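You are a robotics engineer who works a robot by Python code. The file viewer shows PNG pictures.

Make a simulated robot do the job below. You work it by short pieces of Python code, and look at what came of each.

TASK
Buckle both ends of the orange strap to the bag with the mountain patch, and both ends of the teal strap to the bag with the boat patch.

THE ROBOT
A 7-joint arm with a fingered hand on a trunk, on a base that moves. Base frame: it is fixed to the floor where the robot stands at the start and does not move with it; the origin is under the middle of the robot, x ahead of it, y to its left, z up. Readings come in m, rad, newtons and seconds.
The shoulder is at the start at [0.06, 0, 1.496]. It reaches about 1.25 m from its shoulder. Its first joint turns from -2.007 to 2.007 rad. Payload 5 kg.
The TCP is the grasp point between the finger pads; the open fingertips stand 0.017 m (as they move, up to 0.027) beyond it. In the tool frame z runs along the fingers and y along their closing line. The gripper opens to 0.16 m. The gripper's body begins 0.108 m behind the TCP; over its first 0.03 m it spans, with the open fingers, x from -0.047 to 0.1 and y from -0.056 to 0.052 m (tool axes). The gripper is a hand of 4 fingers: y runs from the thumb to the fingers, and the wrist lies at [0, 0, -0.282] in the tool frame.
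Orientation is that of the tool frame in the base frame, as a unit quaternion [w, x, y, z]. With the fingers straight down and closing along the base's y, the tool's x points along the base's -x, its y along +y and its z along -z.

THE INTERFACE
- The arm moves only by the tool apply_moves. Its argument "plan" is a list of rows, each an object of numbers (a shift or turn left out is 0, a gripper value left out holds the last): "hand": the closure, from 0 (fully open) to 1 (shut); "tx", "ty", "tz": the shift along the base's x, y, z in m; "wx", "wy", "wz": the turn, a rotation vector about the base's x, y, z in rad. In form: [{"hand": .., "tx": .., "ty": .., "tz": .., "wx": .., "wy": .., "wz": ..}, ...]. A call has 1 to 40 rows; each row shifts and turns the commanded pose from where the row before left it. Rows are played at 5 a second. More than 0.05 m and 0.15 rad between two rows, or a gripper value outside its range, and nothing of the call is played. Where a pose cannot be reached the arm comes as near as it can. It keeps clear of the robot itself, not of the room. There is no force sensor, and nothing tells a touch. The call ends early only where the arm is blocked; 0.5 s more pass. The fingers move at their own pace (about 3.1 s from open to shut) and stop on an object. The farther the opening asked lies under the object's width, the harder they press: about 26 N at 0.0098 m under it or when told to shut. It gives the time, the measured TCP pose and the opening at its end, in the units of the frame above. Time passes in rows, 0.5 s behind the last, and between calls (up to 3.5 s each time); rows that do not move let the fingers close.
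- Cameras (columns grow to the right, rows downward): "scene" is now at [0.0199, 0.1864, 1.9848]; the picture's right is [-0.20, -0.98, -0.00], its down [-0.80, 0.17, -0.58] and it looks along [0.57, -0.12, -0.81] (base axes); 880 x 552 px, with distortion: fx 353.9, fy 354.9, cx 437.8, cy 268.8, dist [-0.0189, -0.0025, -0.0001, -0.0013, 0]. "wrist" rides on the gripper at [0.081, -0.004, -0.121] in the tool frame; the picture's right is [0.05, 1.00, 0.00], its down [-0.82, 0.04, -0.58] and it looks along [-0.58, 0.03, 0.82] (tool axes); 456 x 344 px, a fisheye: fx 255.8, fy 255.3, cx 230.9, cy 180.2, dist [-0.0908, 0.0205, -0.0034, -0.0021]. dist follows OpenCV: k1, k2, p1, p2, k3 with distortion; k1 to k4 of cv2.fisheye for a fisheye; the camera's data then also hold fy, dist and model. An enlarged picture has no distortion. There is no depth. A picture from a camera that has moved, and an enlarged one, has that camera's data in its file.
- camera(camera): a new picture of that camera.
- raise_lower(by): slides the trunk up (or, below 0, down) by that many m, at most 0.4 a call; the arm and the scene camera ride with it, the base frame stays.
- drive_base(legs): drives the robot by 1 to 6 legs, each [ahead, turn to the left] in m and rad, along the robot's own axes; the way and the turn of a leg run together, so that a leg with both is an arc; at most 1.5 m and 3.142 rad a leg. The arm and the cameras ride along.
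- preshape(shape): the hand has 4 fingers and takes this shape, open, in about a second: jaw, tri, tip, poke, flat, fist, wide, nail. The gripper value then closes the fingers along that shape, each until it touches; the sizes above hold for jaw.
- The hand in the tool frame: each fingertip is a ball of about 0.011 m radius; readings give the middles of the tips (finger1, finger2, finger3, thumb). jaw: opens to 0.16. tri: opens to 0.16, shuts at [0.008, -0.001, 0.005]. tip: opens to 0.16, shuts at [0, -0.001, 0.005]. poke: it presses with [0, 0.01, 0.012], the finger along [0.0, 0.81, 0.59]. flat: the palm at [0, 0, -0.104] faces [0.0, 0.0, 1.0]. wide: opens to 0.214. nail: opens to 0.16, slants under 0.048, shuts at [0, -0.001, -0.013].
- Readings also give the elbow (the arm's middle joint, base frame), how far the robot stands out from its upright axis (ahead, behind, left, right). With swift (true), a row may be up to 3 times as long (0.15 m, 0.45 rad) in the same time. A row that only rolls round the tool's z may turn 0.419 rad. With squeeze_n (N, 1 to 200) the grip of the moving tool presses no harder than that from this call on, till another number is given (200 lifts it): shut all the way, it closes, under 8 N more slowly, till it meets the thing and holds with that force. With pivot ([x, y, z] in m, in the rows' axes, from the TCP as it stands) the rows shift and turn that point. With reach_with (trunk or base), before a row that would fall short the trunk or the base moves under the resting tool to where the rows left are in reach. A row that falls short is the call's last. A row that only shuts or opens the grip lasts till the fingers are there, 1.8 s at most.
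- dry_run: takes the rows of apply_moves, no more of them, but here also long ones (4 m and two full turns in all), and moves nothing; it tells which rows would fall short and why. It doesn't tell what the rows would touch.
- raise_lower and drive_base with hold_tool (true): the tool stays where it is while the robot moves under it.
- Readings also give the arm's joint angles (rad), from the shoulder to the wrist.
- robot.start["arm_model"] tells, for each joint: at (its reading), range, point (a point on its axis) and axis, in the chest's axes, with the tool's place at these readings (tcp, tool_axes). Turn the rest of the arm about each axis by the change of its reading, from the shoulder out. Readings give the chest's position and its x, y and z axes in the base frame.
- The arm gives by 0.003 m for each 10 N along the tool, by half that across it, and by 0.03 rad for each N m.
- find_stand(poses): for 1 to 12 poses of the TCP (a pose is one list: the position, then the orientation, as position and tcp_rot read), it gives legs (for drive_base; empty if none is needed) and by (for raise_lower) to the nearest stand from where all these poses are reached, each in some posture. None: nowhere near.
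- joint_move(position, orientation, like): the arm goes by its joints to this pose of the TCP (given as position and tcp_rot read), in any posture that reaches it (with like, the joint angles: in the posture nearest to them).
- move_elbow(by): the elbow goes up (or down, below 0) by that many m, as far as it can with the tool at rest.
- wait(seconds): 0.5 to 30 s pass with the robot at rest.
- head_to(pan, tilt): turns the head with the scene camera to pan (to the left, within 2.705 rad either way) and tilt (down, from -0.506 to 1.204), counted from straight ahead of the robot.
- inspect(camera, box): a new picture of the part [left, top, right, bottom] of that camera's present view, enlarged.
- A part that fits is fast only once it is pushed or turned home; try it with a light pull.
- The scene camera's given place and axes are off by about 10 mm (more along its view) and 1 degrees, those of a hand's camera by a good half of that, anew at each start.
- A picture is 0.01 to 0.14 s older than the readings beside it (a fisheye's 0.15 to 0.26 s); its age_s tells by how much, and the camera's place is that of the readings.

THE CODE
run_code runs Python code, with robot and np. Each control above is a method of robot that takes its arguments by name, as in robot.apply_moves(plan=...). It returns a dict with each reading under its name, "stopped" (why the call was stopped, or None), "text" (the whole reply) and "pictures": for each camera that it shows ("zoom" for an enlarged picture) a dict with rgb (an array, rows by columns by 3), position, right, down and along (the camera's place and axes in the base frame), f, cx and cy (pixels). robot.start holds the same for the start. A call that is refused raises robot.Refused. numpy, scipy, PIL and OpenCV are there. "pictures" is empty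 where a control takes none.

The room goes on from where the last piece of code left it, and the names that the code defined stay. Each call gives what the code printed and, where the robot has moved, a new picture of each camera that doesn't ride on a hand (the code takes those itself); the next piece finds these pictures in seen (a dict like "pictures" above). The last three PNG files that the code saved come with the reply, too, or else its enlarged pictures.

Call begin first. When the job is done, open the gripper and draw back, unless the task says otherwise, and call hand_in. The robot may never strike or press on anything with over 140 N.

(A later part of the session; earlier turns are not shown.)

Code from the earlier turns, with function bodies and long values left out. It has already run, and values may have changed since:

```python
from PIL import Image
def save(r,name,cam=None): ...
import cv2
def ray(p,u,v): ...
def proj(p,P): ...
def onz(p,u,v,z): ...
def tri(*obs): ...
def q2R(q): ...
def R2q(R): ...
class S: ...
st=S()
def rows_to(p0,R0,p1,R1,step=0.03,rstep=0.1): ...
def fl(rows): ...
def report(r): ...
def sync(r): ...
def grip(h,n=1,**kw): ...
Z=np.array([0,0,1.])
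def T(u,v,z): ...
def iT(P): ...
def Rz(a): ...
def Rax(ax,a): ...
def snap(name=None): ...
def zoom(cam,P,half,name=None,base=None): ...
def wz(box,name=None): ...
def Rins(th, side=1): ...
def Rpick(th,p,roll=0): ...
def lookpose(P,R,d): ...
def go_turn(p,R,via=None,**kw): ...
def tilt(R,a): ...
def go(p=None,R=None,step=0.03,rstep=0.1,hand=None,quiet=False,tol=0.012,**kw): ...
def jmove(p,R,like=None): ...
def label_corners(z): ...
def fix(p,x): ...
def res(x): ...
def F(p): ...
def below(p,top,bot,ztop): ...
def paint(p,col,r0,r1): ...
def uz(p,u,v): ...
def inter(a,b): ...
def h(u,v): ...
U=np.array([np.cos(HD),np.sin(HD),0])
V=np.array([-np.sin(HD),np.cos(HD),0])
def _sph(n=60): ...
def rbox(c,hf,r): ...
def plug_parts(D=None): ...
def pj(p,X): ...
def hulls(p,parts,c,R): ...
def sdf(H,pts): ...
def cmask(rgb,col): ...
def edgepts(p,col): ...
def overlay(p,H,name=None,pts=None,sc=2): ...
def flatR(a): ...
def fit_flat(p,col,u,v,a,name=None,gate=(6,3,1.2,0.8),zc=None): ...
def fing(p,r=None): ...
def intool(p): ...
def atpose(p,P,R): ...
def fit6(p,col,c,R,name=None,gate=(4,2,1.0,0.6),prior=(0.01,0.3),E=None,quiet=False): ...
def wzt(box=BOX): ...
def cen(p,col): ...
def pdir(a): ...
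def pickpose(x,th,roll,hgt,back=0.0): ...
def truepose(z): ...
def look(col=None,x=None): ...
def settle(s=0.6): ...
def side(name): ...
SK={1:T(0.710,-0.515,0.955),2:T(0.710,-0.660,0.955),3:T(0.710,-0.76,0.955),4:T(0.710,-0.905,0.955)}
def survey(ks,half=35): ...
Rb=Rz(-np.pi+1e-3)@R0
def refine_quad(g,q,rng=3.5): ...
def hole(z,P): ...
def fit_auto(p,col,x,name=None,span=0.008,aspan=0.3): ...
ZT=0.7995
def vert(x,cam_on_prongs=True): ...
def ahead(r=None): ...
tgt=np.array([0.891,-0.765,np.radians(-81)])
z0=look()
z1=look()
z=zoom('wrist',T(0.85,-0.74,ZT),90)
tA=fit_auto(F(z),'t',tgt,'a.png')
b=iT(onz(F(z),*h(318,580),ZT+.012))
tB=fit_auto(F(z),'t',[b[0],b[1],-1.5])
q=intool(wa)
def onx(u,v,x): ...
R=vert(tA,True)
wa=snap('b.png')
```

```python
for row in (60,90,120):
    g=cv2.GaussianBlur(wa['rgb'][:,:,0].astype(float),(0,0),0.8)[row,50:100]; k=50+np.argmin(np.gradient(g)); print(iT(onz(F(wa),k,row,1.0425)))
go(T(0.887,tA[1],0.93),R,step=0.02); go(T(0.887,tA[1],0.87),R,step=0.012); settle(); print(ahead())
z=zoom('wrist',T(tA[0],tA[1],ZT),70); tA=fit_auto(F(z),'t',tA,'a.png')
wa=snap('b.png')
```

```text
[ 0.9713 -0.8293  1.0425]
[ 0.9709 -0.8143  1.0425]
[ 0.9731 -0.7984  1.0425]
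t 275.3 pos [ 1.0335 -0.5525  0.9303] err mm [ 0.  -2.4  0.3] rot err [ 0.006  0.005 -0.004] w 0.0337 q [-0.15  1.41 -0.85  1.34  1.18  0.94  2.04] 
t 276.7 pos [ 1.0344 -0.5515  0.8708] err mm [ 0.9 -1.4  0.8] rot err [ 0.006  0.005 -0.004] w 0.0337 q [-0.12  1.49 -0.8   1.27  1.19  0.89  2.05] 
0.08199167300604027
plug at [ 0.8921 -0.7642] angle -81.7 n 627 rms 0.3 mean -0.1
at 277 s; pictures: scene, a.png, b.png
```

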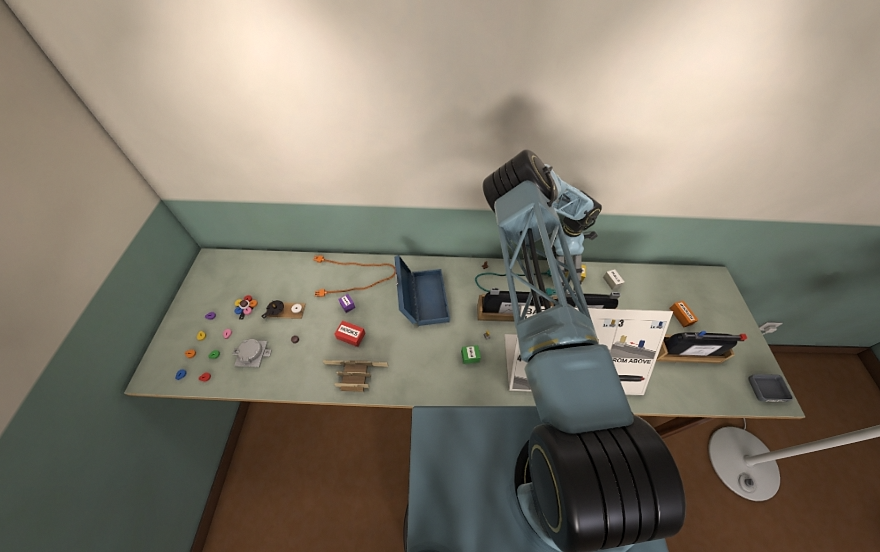

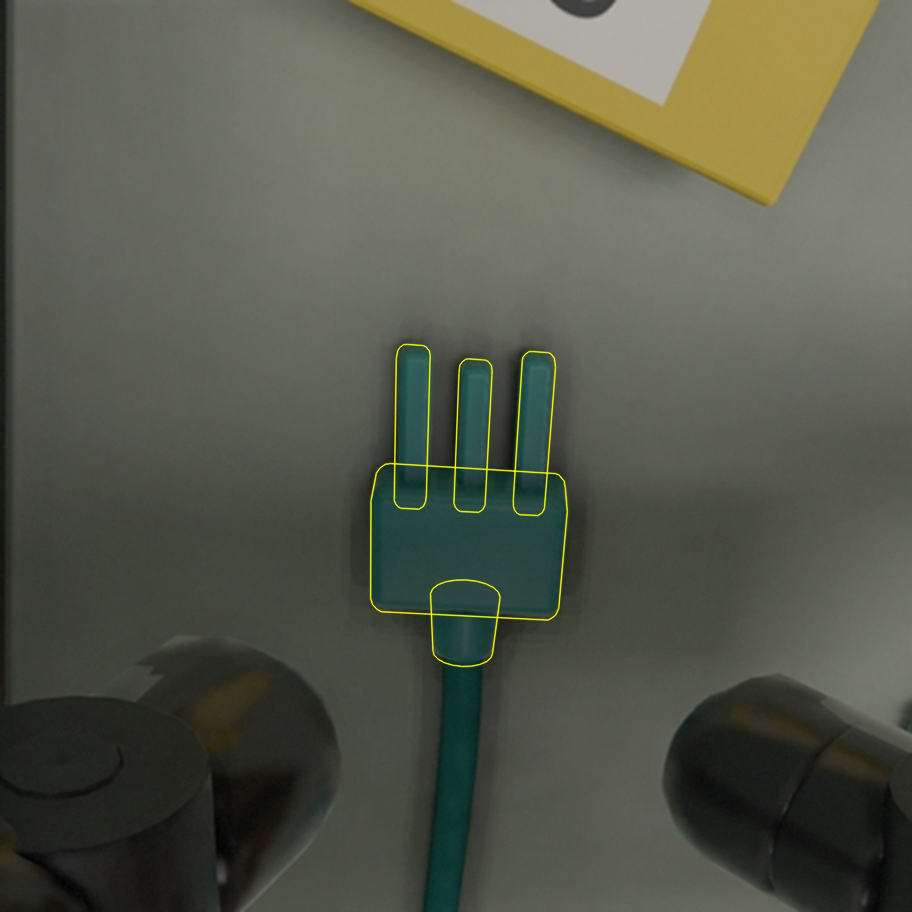

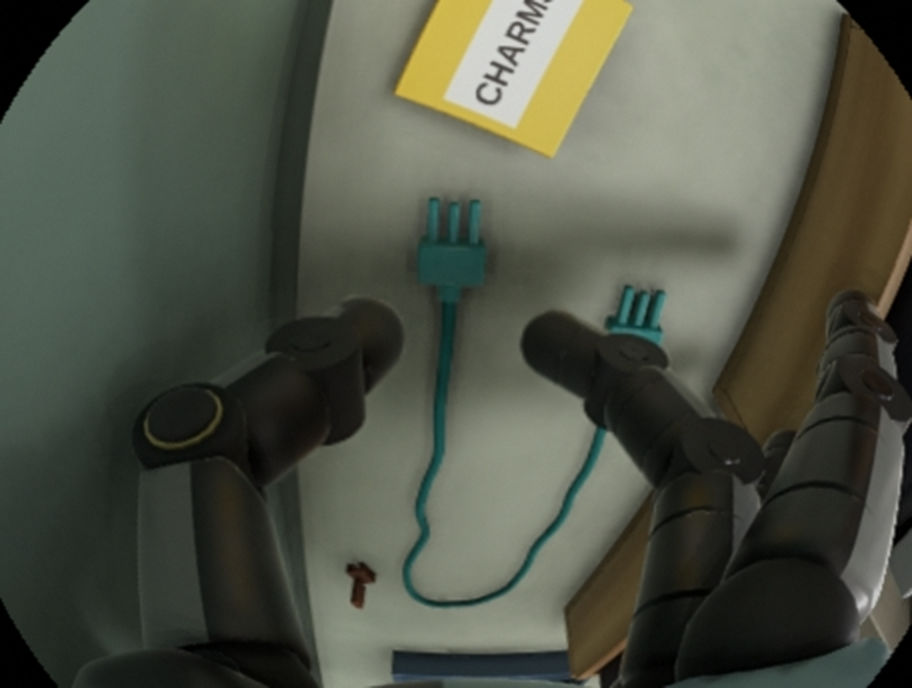

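```python
go(T(0.888,tA[1]-0.0005,0.835),R,step=0.01)
go(T(0.888,tA[1]-0.0005,0.823),R,step=0.004); settle(); z0=look()
go(T(0.888,tA[1]-0.0005,0.8178),R,step=0.002); settle(); z1=look()
Image.fromarray(np.hstack([z0['rgb'],z1['rgb']])).resize((1368,684)).save('b.png')
```

```text
t 278.5 pos [ 1.0355 -0.5522  0.8342] err mm [ 0.9 -1.8 -0.8] rot err [ 0.006  0.005 -0.004] w 0.0337 q [-0.1   1.55 -0.8   1.21  1.22  0.87  2.06] 
t 279.5 pos [ 1.0344 -0.5521  0.8235] err mm [-0.2 -1.7  0.5] rot err [ 0.005  0.004 -0.004] w 0.0337 q [-0.1   1.57 -0.79  1.19  1.22  0.87  2.07] 
  pinch by cam [ 0.8881 -0.7654  0.819 ] cmd [ 0.889  -0.7645  0.818 ] rot [ 0.003  0.004 -0.004]
t 280.9 pos [ 1.0346 -0.5524  0.8185] err mm [ 0.  -2.   0.7] rot err [ 0.005  0.004 -0.004] w 0.0338 q [-0.09  1.58 -0.79  1.18  1.22  0.86  2.07] 
  pinch by cam [ 0.8893 -0.7662  0.8135] cmd [ 0.889  -0.7645  0.8128] rot [ 0.004  0.002 -0.003]
at 282 s; pictures: scene, b.png
```

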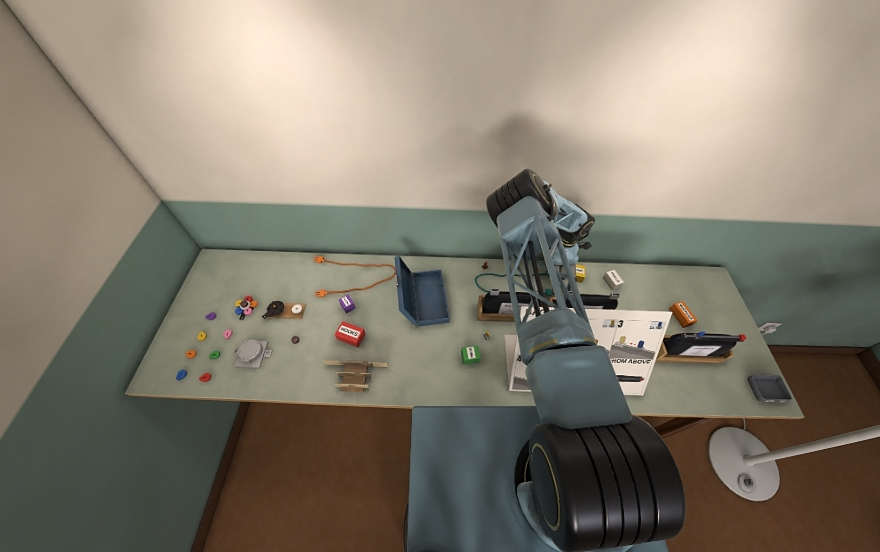

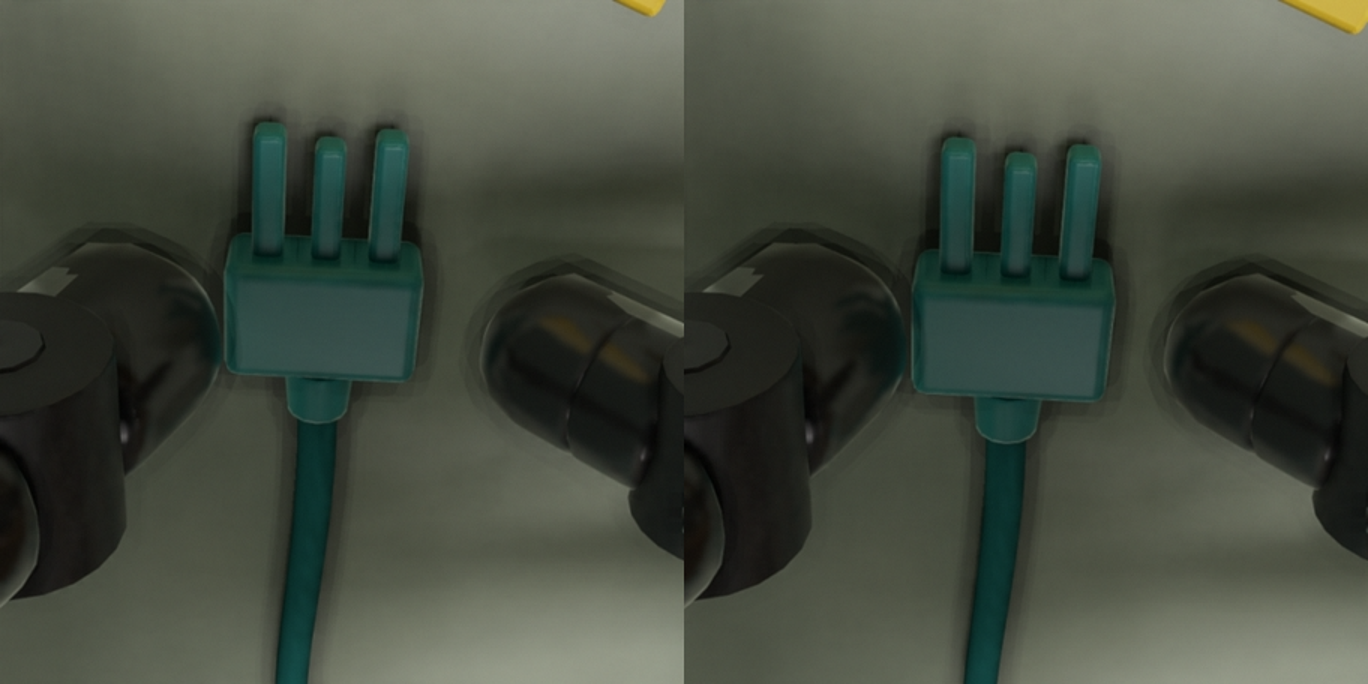

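```python
grip(1.0,3,squeeze_n=15)
go(st.p+[0,0,0.03],step=0.006); settle(1.0); z0=look(); print(st.last['fingertips'])
wa=snap('a.png')
Image.fromarray(z0['rgb']).resize((912,912)).save('b.png')
```

```text
grip 1.0 w 0.0242 tips [[0.0298, 0.0994, 0.0033], [-0.0006, 0.0206, 0.005], [-0.0304, 0.1, 0.0016], [-0.0001, -0.0227, 0.0035]] None
t 285.0 pos [ 1.0343 -0.552   0.8498] err mm [-0.3 -1.6  2. ] rot err [ 0.003  0.001 -0.006] w 0.024 q [-0.11  1.51 -0.8   1.24  1.2   0.88  2.06] 
  pinch by cam [ 0.8884 -0.7655  0.8443] cmd [ 0.889  -0.7645  0.8428] rot [ 0.003  0.003 -0.003]
[[0.0295, 0.0945, 0.004], [-0.0006, 0.0206, 0.005], [-0.0304, 0.0954, 0.0047], [-0.0001, -0.0227, 0.0035]]
at 286 s; pictures: scene, a.png, b.png
```

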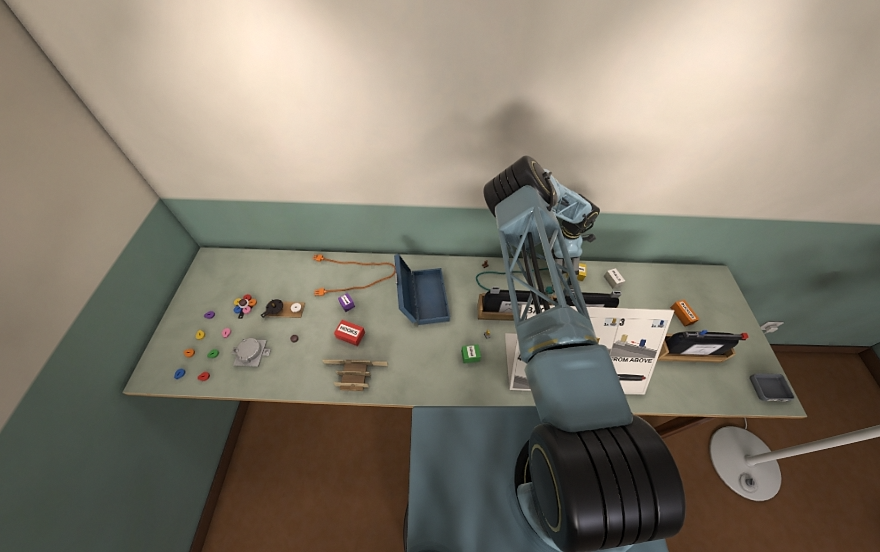

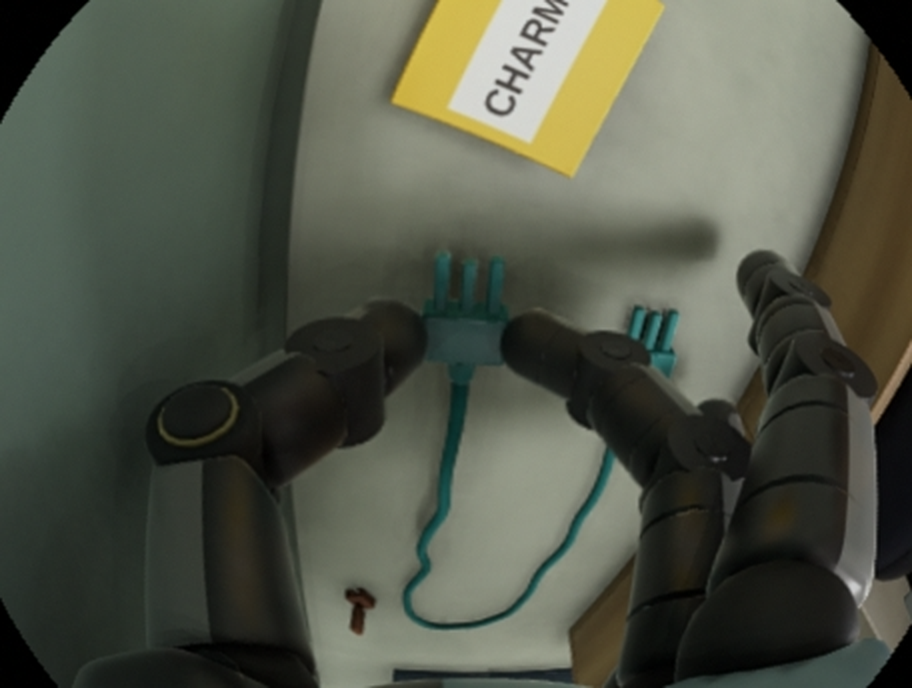

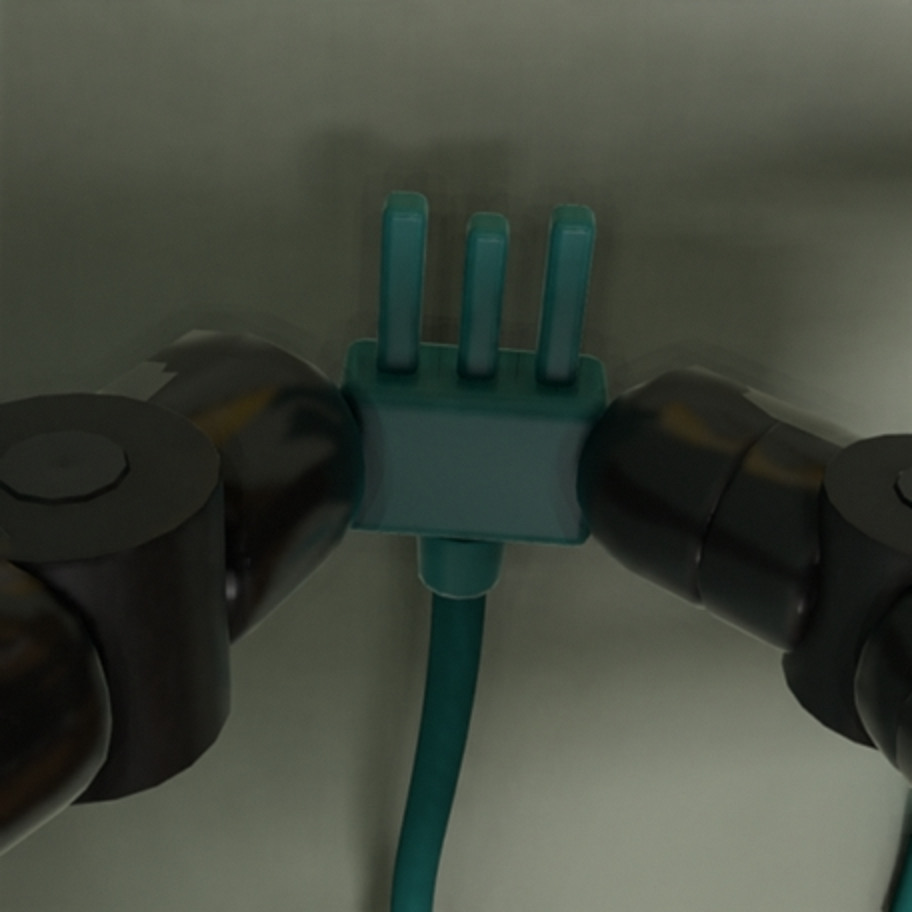

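```python
Rflat=Rpick(np.pi/2,-V)
go(T(0.875,-0.762,0.90),step=0.012); go(T(0.86,-0.762,1.02),Rflat,step=0.02)
go(SK[3]+0.05*Z-0.004*V,Rflat,step=0.02); settle(1.0)
z0=look(); wa=snap('a.png'); Image.fromarray(z0['rgb']).resize((912,912)).save('b.png')
zoom('scene',SK[3],110,'c.png')
```

```text
t 287.5 pos [ 1.0213 -0.5514  0.8985] err mm [-0.  -0.8 -1.5] rot err [ 0.003  0.001 -0.006] w 0.024 q [-0.14  1.42 -0.81  1.36  1.18  0.89  2.02] 
t 289.5 pos [ 1.0064 -0.5565  1.0179] err mm [-0.3 -2.6 -2.1] rot err [-0.001 -0.002 -0.004] w 0.024 q [-0.22  1.26 -0.92  1.5   1.14  0.98  2.13] 
t 291.7 pos [ 0.8556 -0.5915  1.0077] err mm [-1.7 -0.6 -1.8] rot err [-0.001 -0.002 -0.004] w 0.0236 q [-0.24  1.12 -0.86  1.93  1.28  0.78  1.78] 
  pinch by cam [ 0.7055 -0.7654  1.0037] cmd [ 0.7071 -0.7652  1.0045] rot [-0.002  0.001 -0.003]
at 294 s; pictures: scene, a.png, b.png, c.png
```

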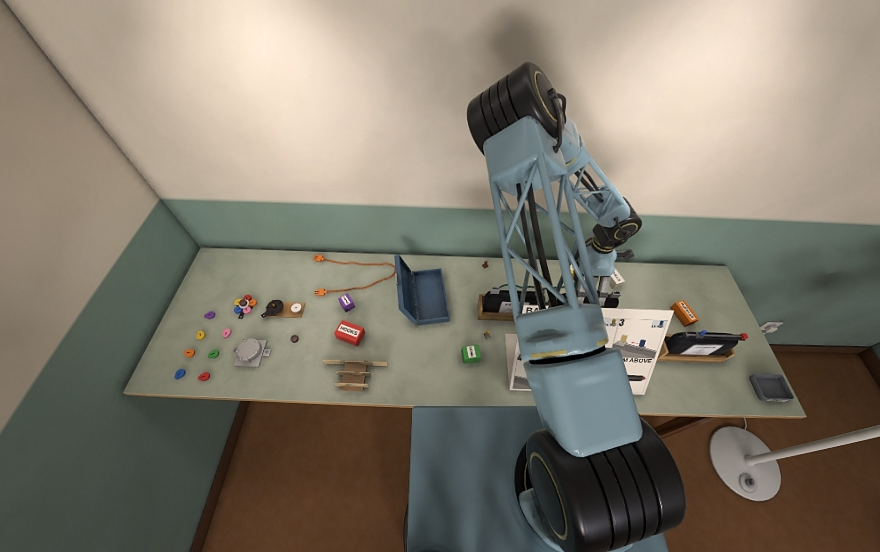

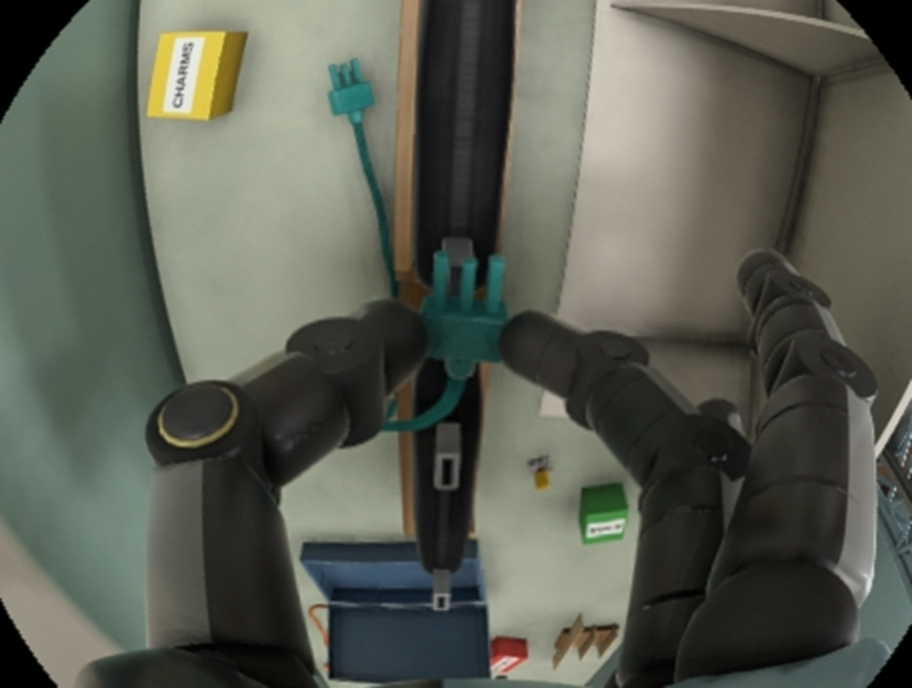

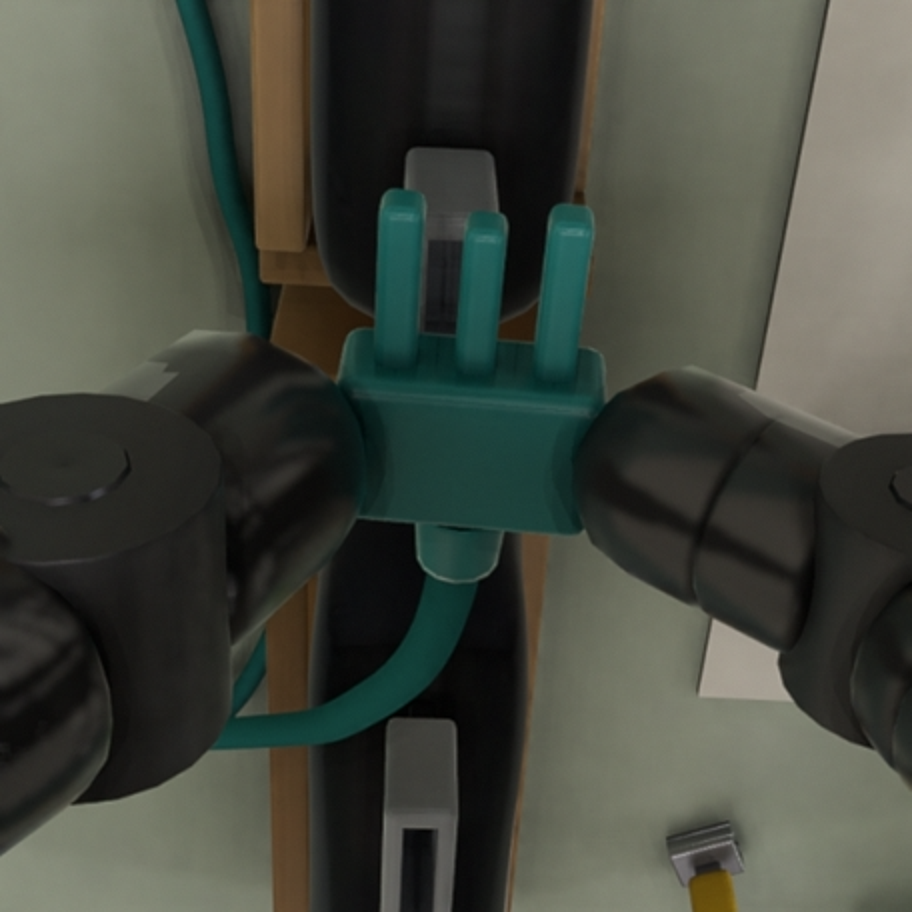

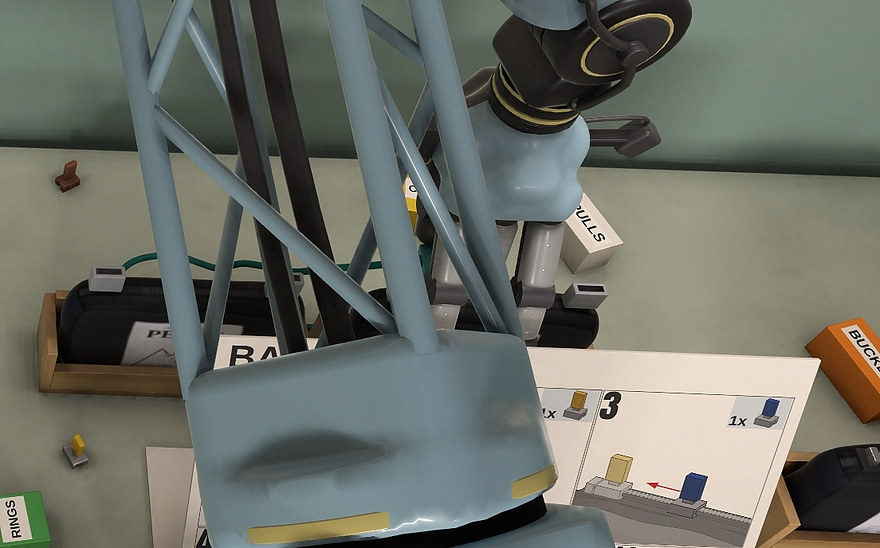

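```python
def sockpts(k,C=None):
    C=SK[k] if C is None else C
    return np.array([C+a*0.01015*V+b*0.00275*U for a,b in [(-1,-1),(-1,1),(1,1),(1,-1)]])
def ov(z,k,extra=[],sc=1): return overlay(z,[pj(F(z),sockpts(k))]+extra,sc=sc)
base=SK[3]-0.004*V+0.0005*U
ims=[ov(z0,3)]
go(base+0.026*Z,step=0.008); settle(); ims.append(ov(look(),3))
go(base+0.0195*Z,step=0.003); settle(); ims.append(ov(look(),3))
r=robot.apply_moves(plan=[dict(tx=0.)]*3,squeeze_n=4); st.last=r; print(r['gripper_width'],r['fingertips']); ims.append(ov(look(),3))
for dz in (0.0165,0.0135):
    go(base+dz*Z,step=0.001); settle(); ims.append(ov(look(),3)); print(st.last['fingertips'])
Image.fromarray(np.vstack([np.hstack(ims[:3]),np.hstack(ims[3:])])).save('a.png')
```

```text
t 296.7 pos [ 0.856  -0.5923  0.9861] err mm [-1.8 -1.5  0.6] rot err [-0.002  0.001 -0.004] w 0.0 q [-0.22  1.16 -0.83  1.91  1.32  0.77  1.76] 
  pinch by cam [ 0.7058 -0.7659  0.9799] cmd [ 0.7076 -0.7652  0.9805] rot [-0.002  0.001 -0.003]
t 298.1 pos [ 0.8568 -0.5933  0.9794] err mm [-1.  -2.5  0.4] rot err [-0.     0.003 -0.004] w 0.0 q [-0.22  1.17 -0.82  1.9   1.33  0.77  1.75] 
  pinch by cam [ 0.7056 -0.7662  0.9732] cmd [ 0.7076 -0.7652  0.974 ] rot [-0.003  0.001 -0.001]
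0.0 [[0.03, 0.0956, 0.0029], [0.0006, 0.0086, 0.0068], [-0.0304, 0.0959, 0.0029], [0.0003, -0.0103, 0.0039]]
  pinch by cam [ 0.7056 -0.7662  0.9732] cmd [ 0.7076 -0.7652  0.974 ] rot [-0.003  0.001 -0.001]
t 300.5 pos [ 0.8568 -0.5932  0.978 ] err mm [-1.  -2.4  2. ] rot err [-0.002  0.001 -0.004] w 0.0 q [-0.22  1.17 -0.82  1.9   1.33  0.76  1.75] 
  pinch by cam [ 0.7057 -0.7659  0.9736] cmd [ 0.7076 -0.7652  0.971 ] rot [-0.001  0.001 -0.002]
[[0.0294, 0.1051, -0.0014], [-0.0002, 0.0069, 0.0056], [-0.0297, 0.1053, -0.0008], [0.0001, -0.0118, 0.0048]]
t 302.0 pos [ 0.8576 -0.592   0.9766] err mm [-0.2 -1.2  3.6] rot err [-0.002  0.001 -0.004] w 0.0 q [-0.22  1.17 -0.82  1.9   1.33  0.76  1.75] 
  pinch by cam [ 0.7066 -0.7667  0.9731] cmd [ 0.7076 -0.7652  0.968 ] rot [-0.002  0.001 -0.004]
[[0.0294, 0.1051, -0.0014], [-0.0002, 0.0069, 0.0056], [-0.0297, 0.1053, -0.0008], [0.0001, -0.0118, 0.0048]]
at 303 s; pictures: scene, a.png
```

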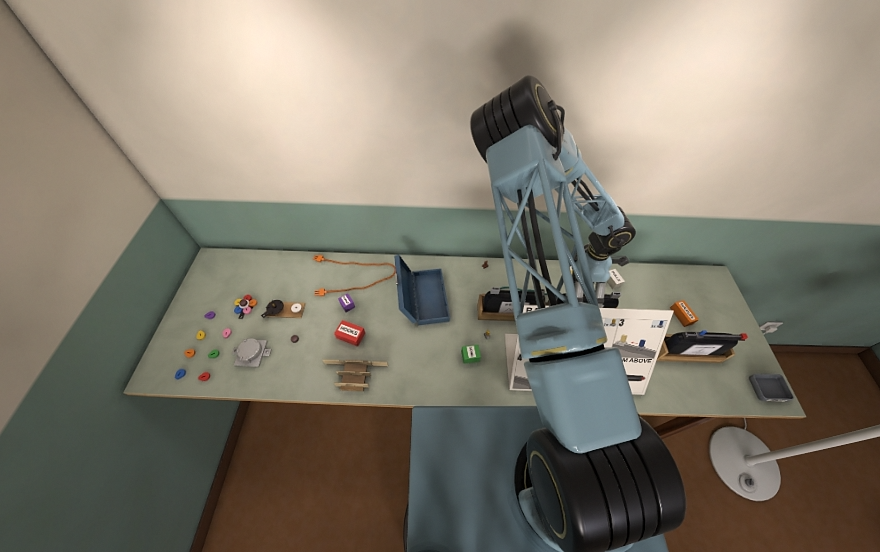

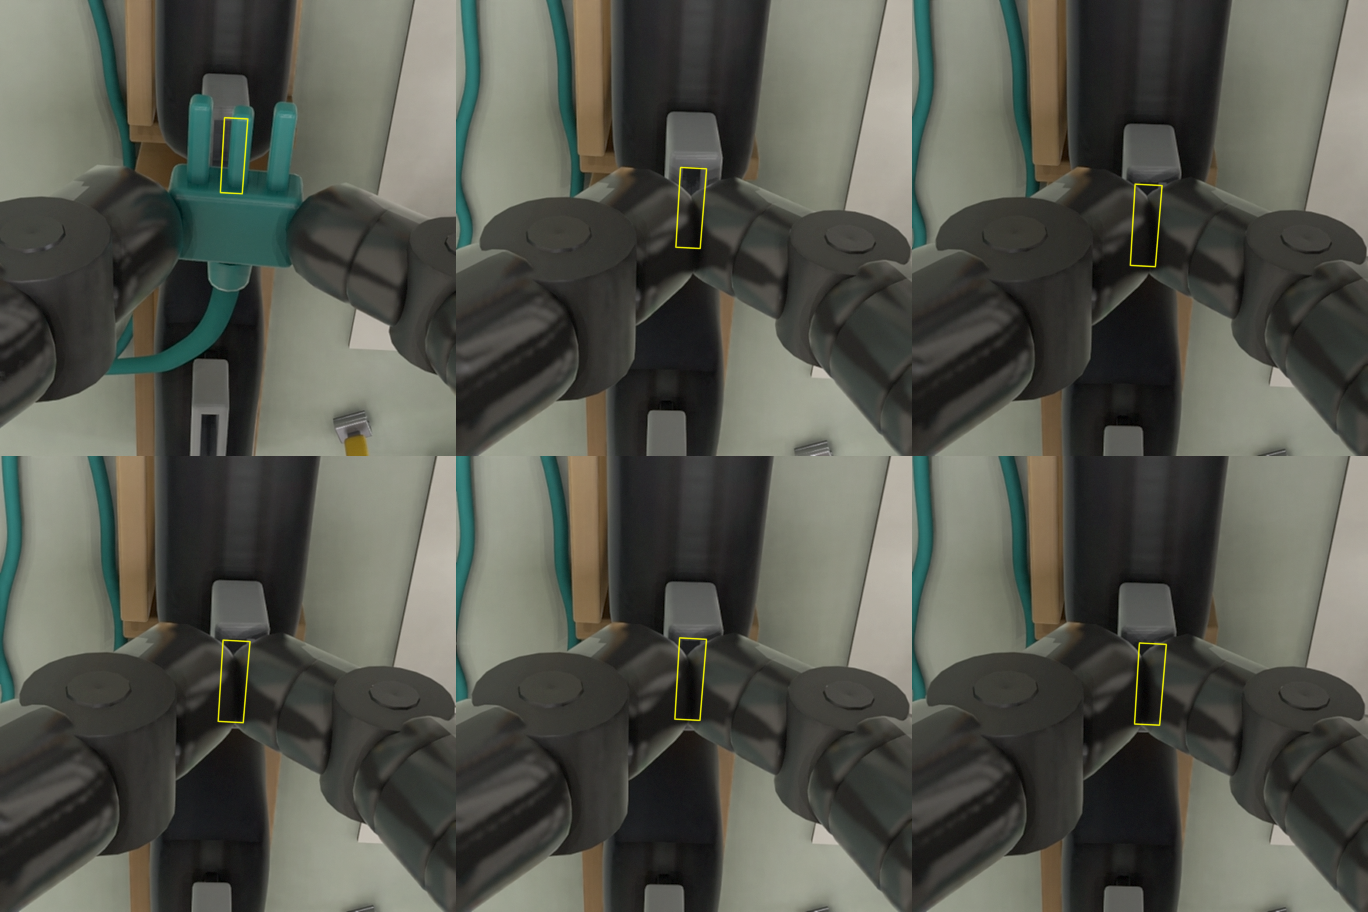

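```python
go(base+0.06*Z,step=0.01); grip(0.79,2)
go(T(0.83,-0.72,1.08),Rflat); settle()
wa=snap('a.png')
z=zoom('wrist',T(0.83,-0.68,ZT),110,'b.png')
```

```text
t 304.1 pos [ 0.8574 -0.593   1.0194] err mm [-0.4 -2.2 -0.1] rot err [-0.002  0.001 -0.004] w 0.0 q [-0.25  1.11 -0.87  1.93  1.26  0.8   1.79] 
grip 0.79 w 0.0329 tips [[0.0309, 0.1228, -0.013], [-0.0001, 0.0277, 0.0073], [-0.0293, 0.1236, -0.0142], [0.0003, -0.0282, 0.0045]] None
t 307.0 pos [ 0.967  -0.5189  1.0811] err mm [-1.2  0.7  1.1] rot err [-0.005  0.004 -0.004] w 0.0331 q [-0.33  1.14 -0.96  1.66  1.1   0.98  2.14]
at 308 s; pictures: scene, a.png, b.png
```

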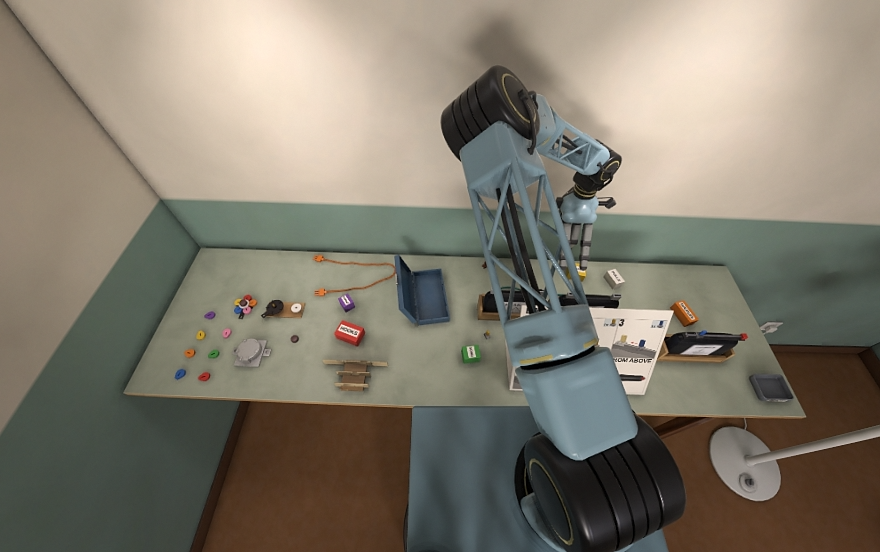

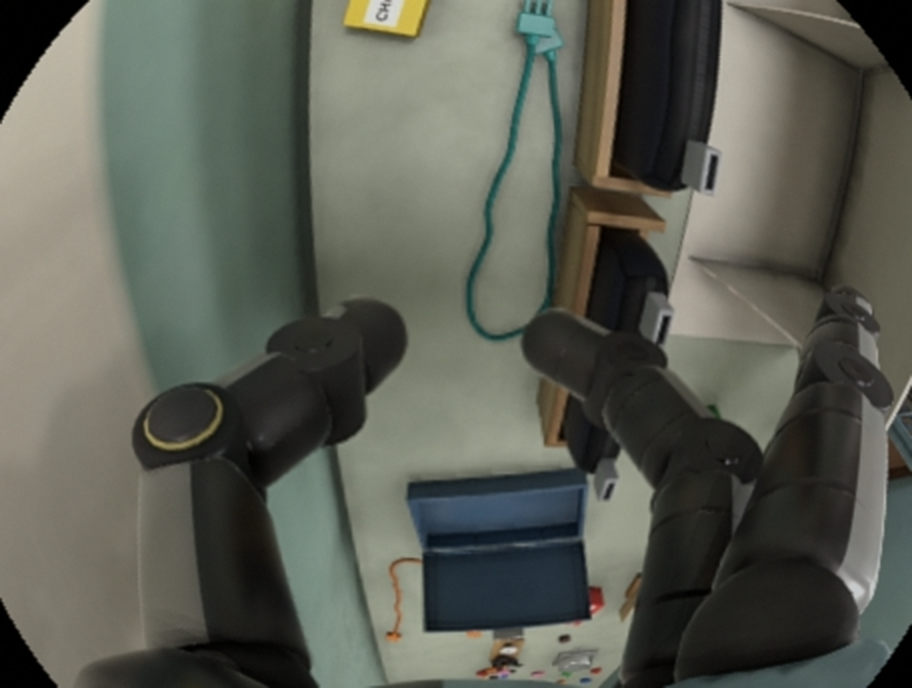

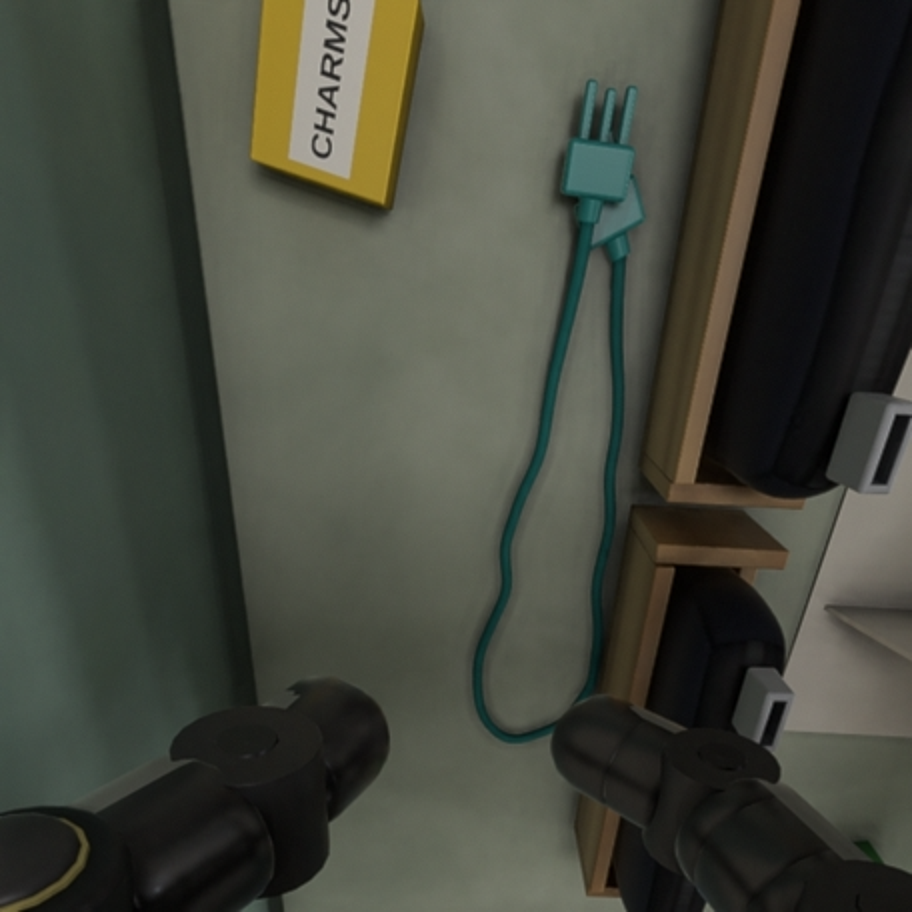

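```python
def cordmap(z,col,zc=None,n=25):
    m=cmask(z['rgb'],col); from skimage.morphology import skeletonize
    return np.argwhere(skeletonize(m))
for n,q,zz in [('A body',(597,172),0.02),('B body',(620,215),0.012),('A leg',(567,320),.006),('A leg',(545,430),.003),('A leg',(508,550),.003),('A leg',(478,680),.003),('apex',(518,738),.003),('B leg',(597,660),.003),('B leg',(610,500),.003),('B leg',(617,320),.003),('cradle foot',(643,465),0),('cradle foot',(705,70),0)]:
    print(n,iT(onz(F(z),*h(*q),ZT+zz)))
def above(p,bot,top,zb):
    P=onz(p,*bot,zb); o,d=ray(p,*top); t=((P-o)[:2]@d[:2])/(d[:2]@d[:2]); return iT(o+t*d)
print('side wall top',above(F(z),h(643,465),h(668,485),ZT),'end wall',above(F(z),h(633,508),h(657,545),ZT))
go(T(0.80,-0.72,1.08),Rflat)
print('tip',ahead())
robot.preshape(shape='nail'); grip(0.775,3); settle(); print('nail',ahead(),st.last['fingertips'])
```

```text
A body [ 0.7868 -0.8325  0.8195]
B body [ 0.7738 -0.8197  0.8115]
A leg [ 0.7904 -0.7804  0.8055]
A leg [ 0.7947 -0.7327  0.8025]
A leg [ 0.8078 -0.6709  0.8025]
A leg [ 0.819  -0.5894  0.8025]
apex [ 0.7903 -0.5486  0.8025]
B leg [ 0.7481 -0.6073  0.8025]
B leg [ 0.7562 -0.7008  0.8025]
B leg [ 0.7668 -0.7815  0.8025]
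cradle foot [ 0.7415 -0.7185  0.7995]
cradle foot [ 0.7461 -0.868   0.7995]
side wall top [ 0.7397 -0.7206  0.8484] end wall [ 0.7425 -0.6967  0.8612]
t 308.3 pos [ 0.9367 -0.5263  1.0785] err mm [-2.2 -0.1 -1.5] rot err [-0.001 -0.002 -0.004] w 0.0331 q [-0.35  1.1  -0.95  1.75  1.12  0.94  2.07] 
tip 0.08273631585247454
grip 0.775 w 0.0355 tips [[0.03, 0.1174, -0.0091], [-0.0001, 0.0282, -0.0116], [-0.0303, 0.1243, -0.0151], [-0.0002, -0.0305, -0.0137]] None
nail 0.09276363577304725 [[0.0292, 0.1177, -0.0087], [-0.0001, 0.0282, -0.0116], [-0.0303, 0.1243, -0.0151], [-0.0002, -0.0305, -0.0137]]
at 314 s; pictures: scene
```

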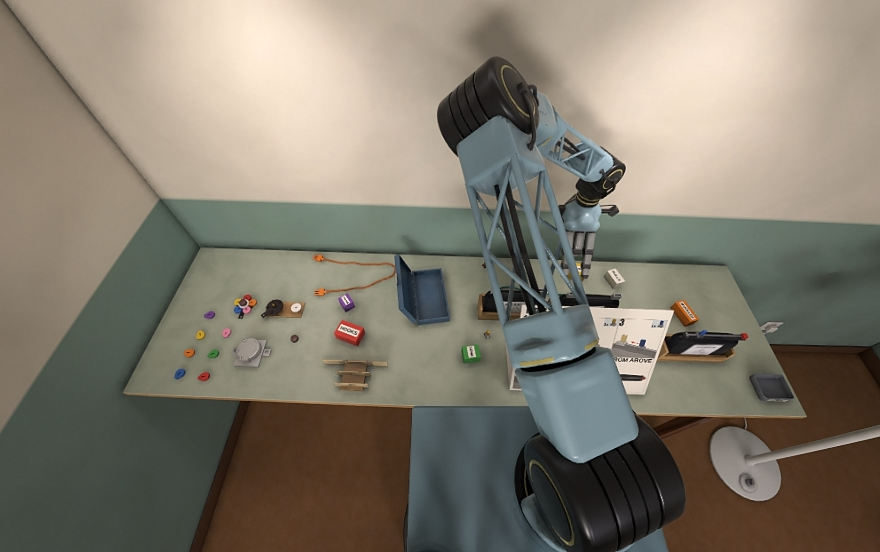

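```python
print('blue box',[iT(onz(F(wa),x/2,y/2,ZT)) for x,y in [(408,483),(584,474)]])
robot.preshape(shape='tip'); grip(0.85,3)
Rh=Rax(V,np.radians(4))@Rb
go(T(0.80,-0.55,1.06),Rh,rstep=0.14)
go(T(0.795,-0.545,0.90),Rh,step=0.02); settle()
wa=snap('a.png'); z=zoom('wrist',T(0.80,-0.55,ZT),100,'b.png')
```

```text
blue box [array([ 0.8764, -0.3356,  0.7995]), array([ 0.6668, -0.3615,  0.7995])]
grip 0.85 w 0.0259 tips [[0.03, 0.123, -0.0138], [0.0, 0.0215, 0.0055], [-0.029, 0.1237, -0.0137], [-0.0002, -0.0246, 0.0036]] None
t 321.3 pos [ 0.9017 -0.3619  1.06  ] err mm [ 0.2 -1.5  0. ] rot err [ 0.003  0.003 -0.002] w 0.0259 q [-0.44  0.99 -0.69  1.75  0.83  0.8   0.92] 
t 323.6 pos [ 0.8951 -0.358   0.8995] err mm [-0.4 -1.4 -0.5] rot err [ 0.003  0.003 -0.004] w 0.0259 q [-0.35  1.22 -0.54  1.66  0.98  0.64  0.84]
at 324 s; pictures: scene, a.png, b.png
```

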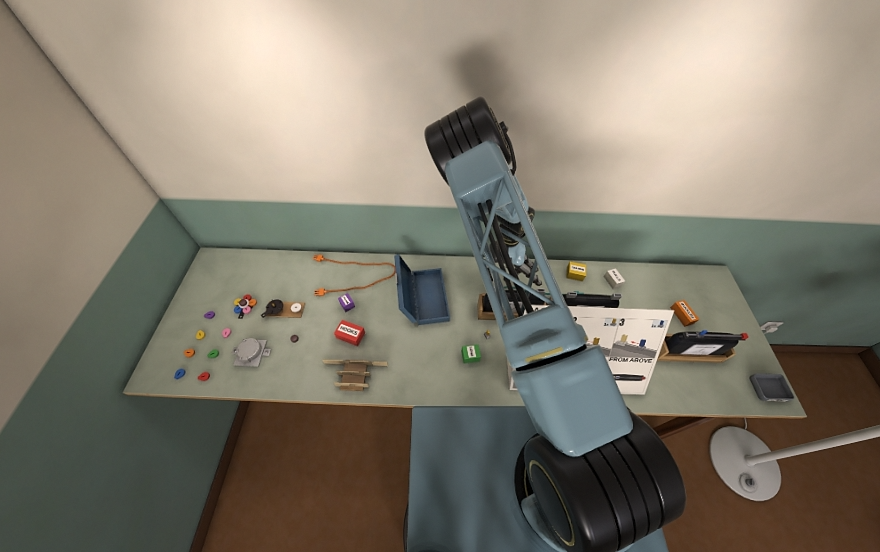

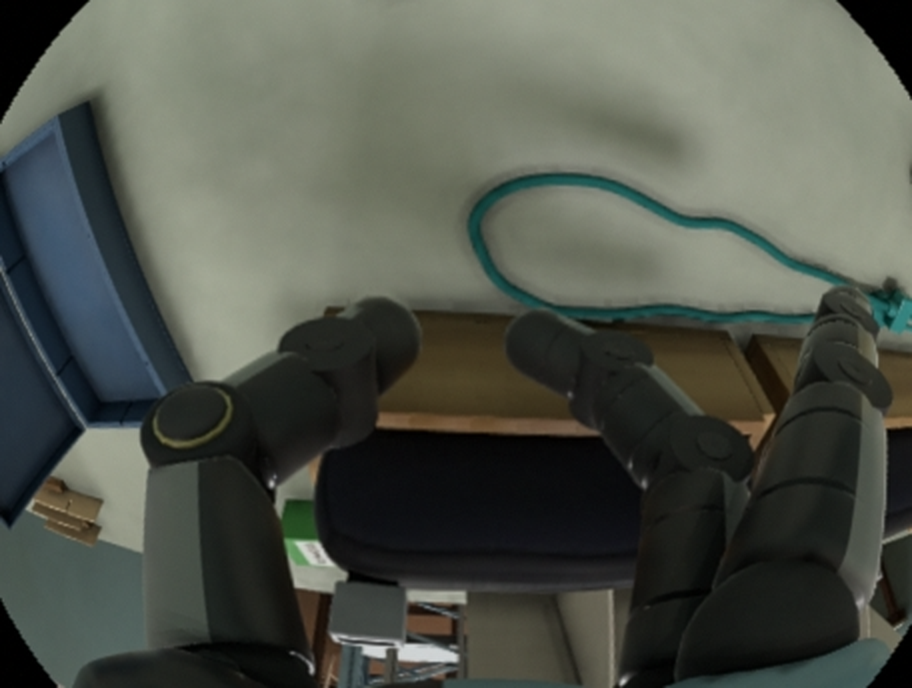

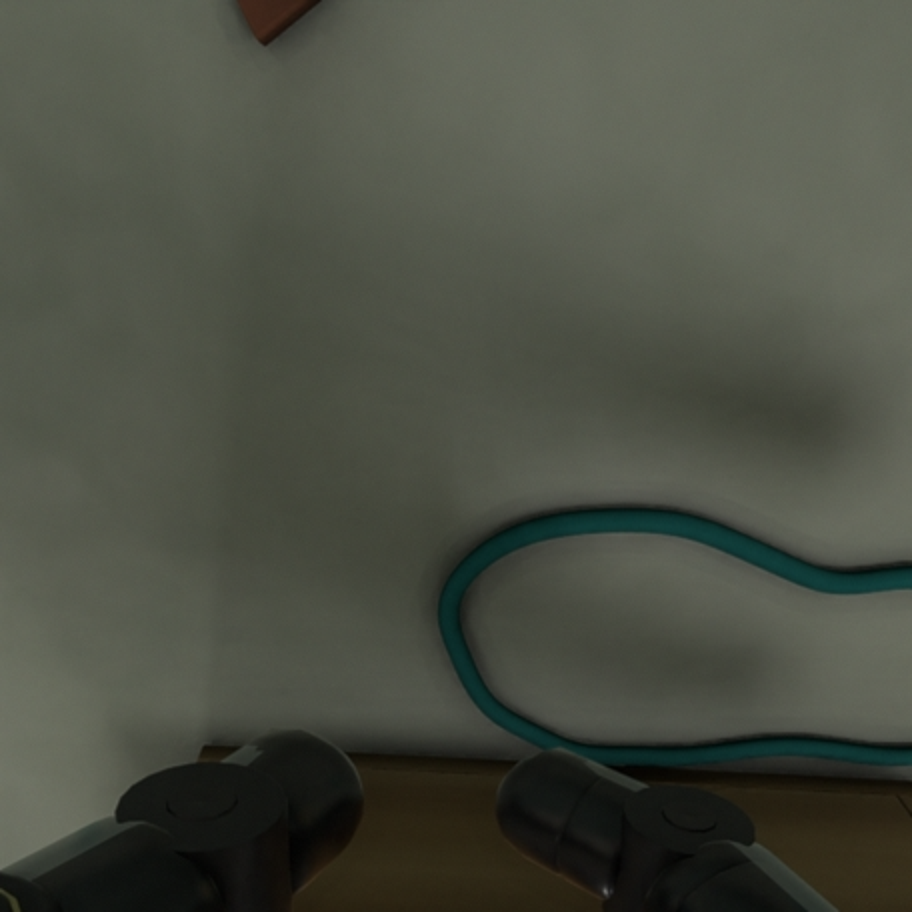

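```python
ap=iT(onz(F(z),*h(450,610),ZT+.003)); print(ap,'brown',iT(onz(F(z),*h(265,43),ZT)),'box',iT(onz(F(wa),45,50,ZT)),iT(onz(F(wa),95,190,ZT)))
go(T(ap[0],ap[1]+0.002,0.835),Rh,step=0.015); go(T(ap[0],ap[1]+0.002,0.8195),Rh,step=0.004)
grip(0.94,2); settle(); z0=look()
go(T(0.822,-0.51,0.8195),Rh,step=0.008); settle(); z1=look()
Image.fromarray(np.hstack([z0['rgb'],z1['rgb']])).save('b.png'); wa=snap('a.png')
```

```text
[ 0.7932 -0.5484  0.8025] brown [ 0.9014 -0.5061  0.7995] box [ 0.8743 -0.3452  0.7995] [ 0.6851 -0.3738  0.7995]
t 325.6 pos [ 0.8936 -0.3604  0.8351] err mm [-0.4 -2.1  0.1] rot err [ 0.001  0.001 -0.007] w 0.0259 q [-0.31  1.32 -0.49  1.59  1.    0.59  0.83] 
t 326.7 pos [ 0.8934 -0.3596  0.8189] err mm [-0.6 -1.3 -0.6] rot err [ 0.003  0.001 -0.004] w 0.0259 q [-0.3   1.34 -0.47  1.57  1.01  0.57  0.83] 
grip 0.94 w 0.0088 tips [[0.0296, 0.1238, -0.0138], [0.0009, 0.0147, 0.0064], [-0.0305, 0.125, -0.0143], [-0.0006, -0.0175, 0.0039]] None
  pinch by cam [ 0.7924 -0.5461  0.8151] cmd [ 0.7928 -0.5454  0.8145] rot [ 0.004  0.001 -0.006]
t 330.7 pos [ 0.9132 -0.318   0.8187] err mm [-0.9 -1.5 -0.8] rot err [ 0.001  0.001 -0.007] w 0.01 q [-0.36  1.38 -0.52  1.48  1.    0.64  0.93] 
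  pinch by cam [ 0.8198 -0.5096  0.8141] cmd [ 0.8217 -0.509   0.8145] rot [ 0.002  0.001 -0.005]
at 331 s; pictures: scene, b.png, a.png
```

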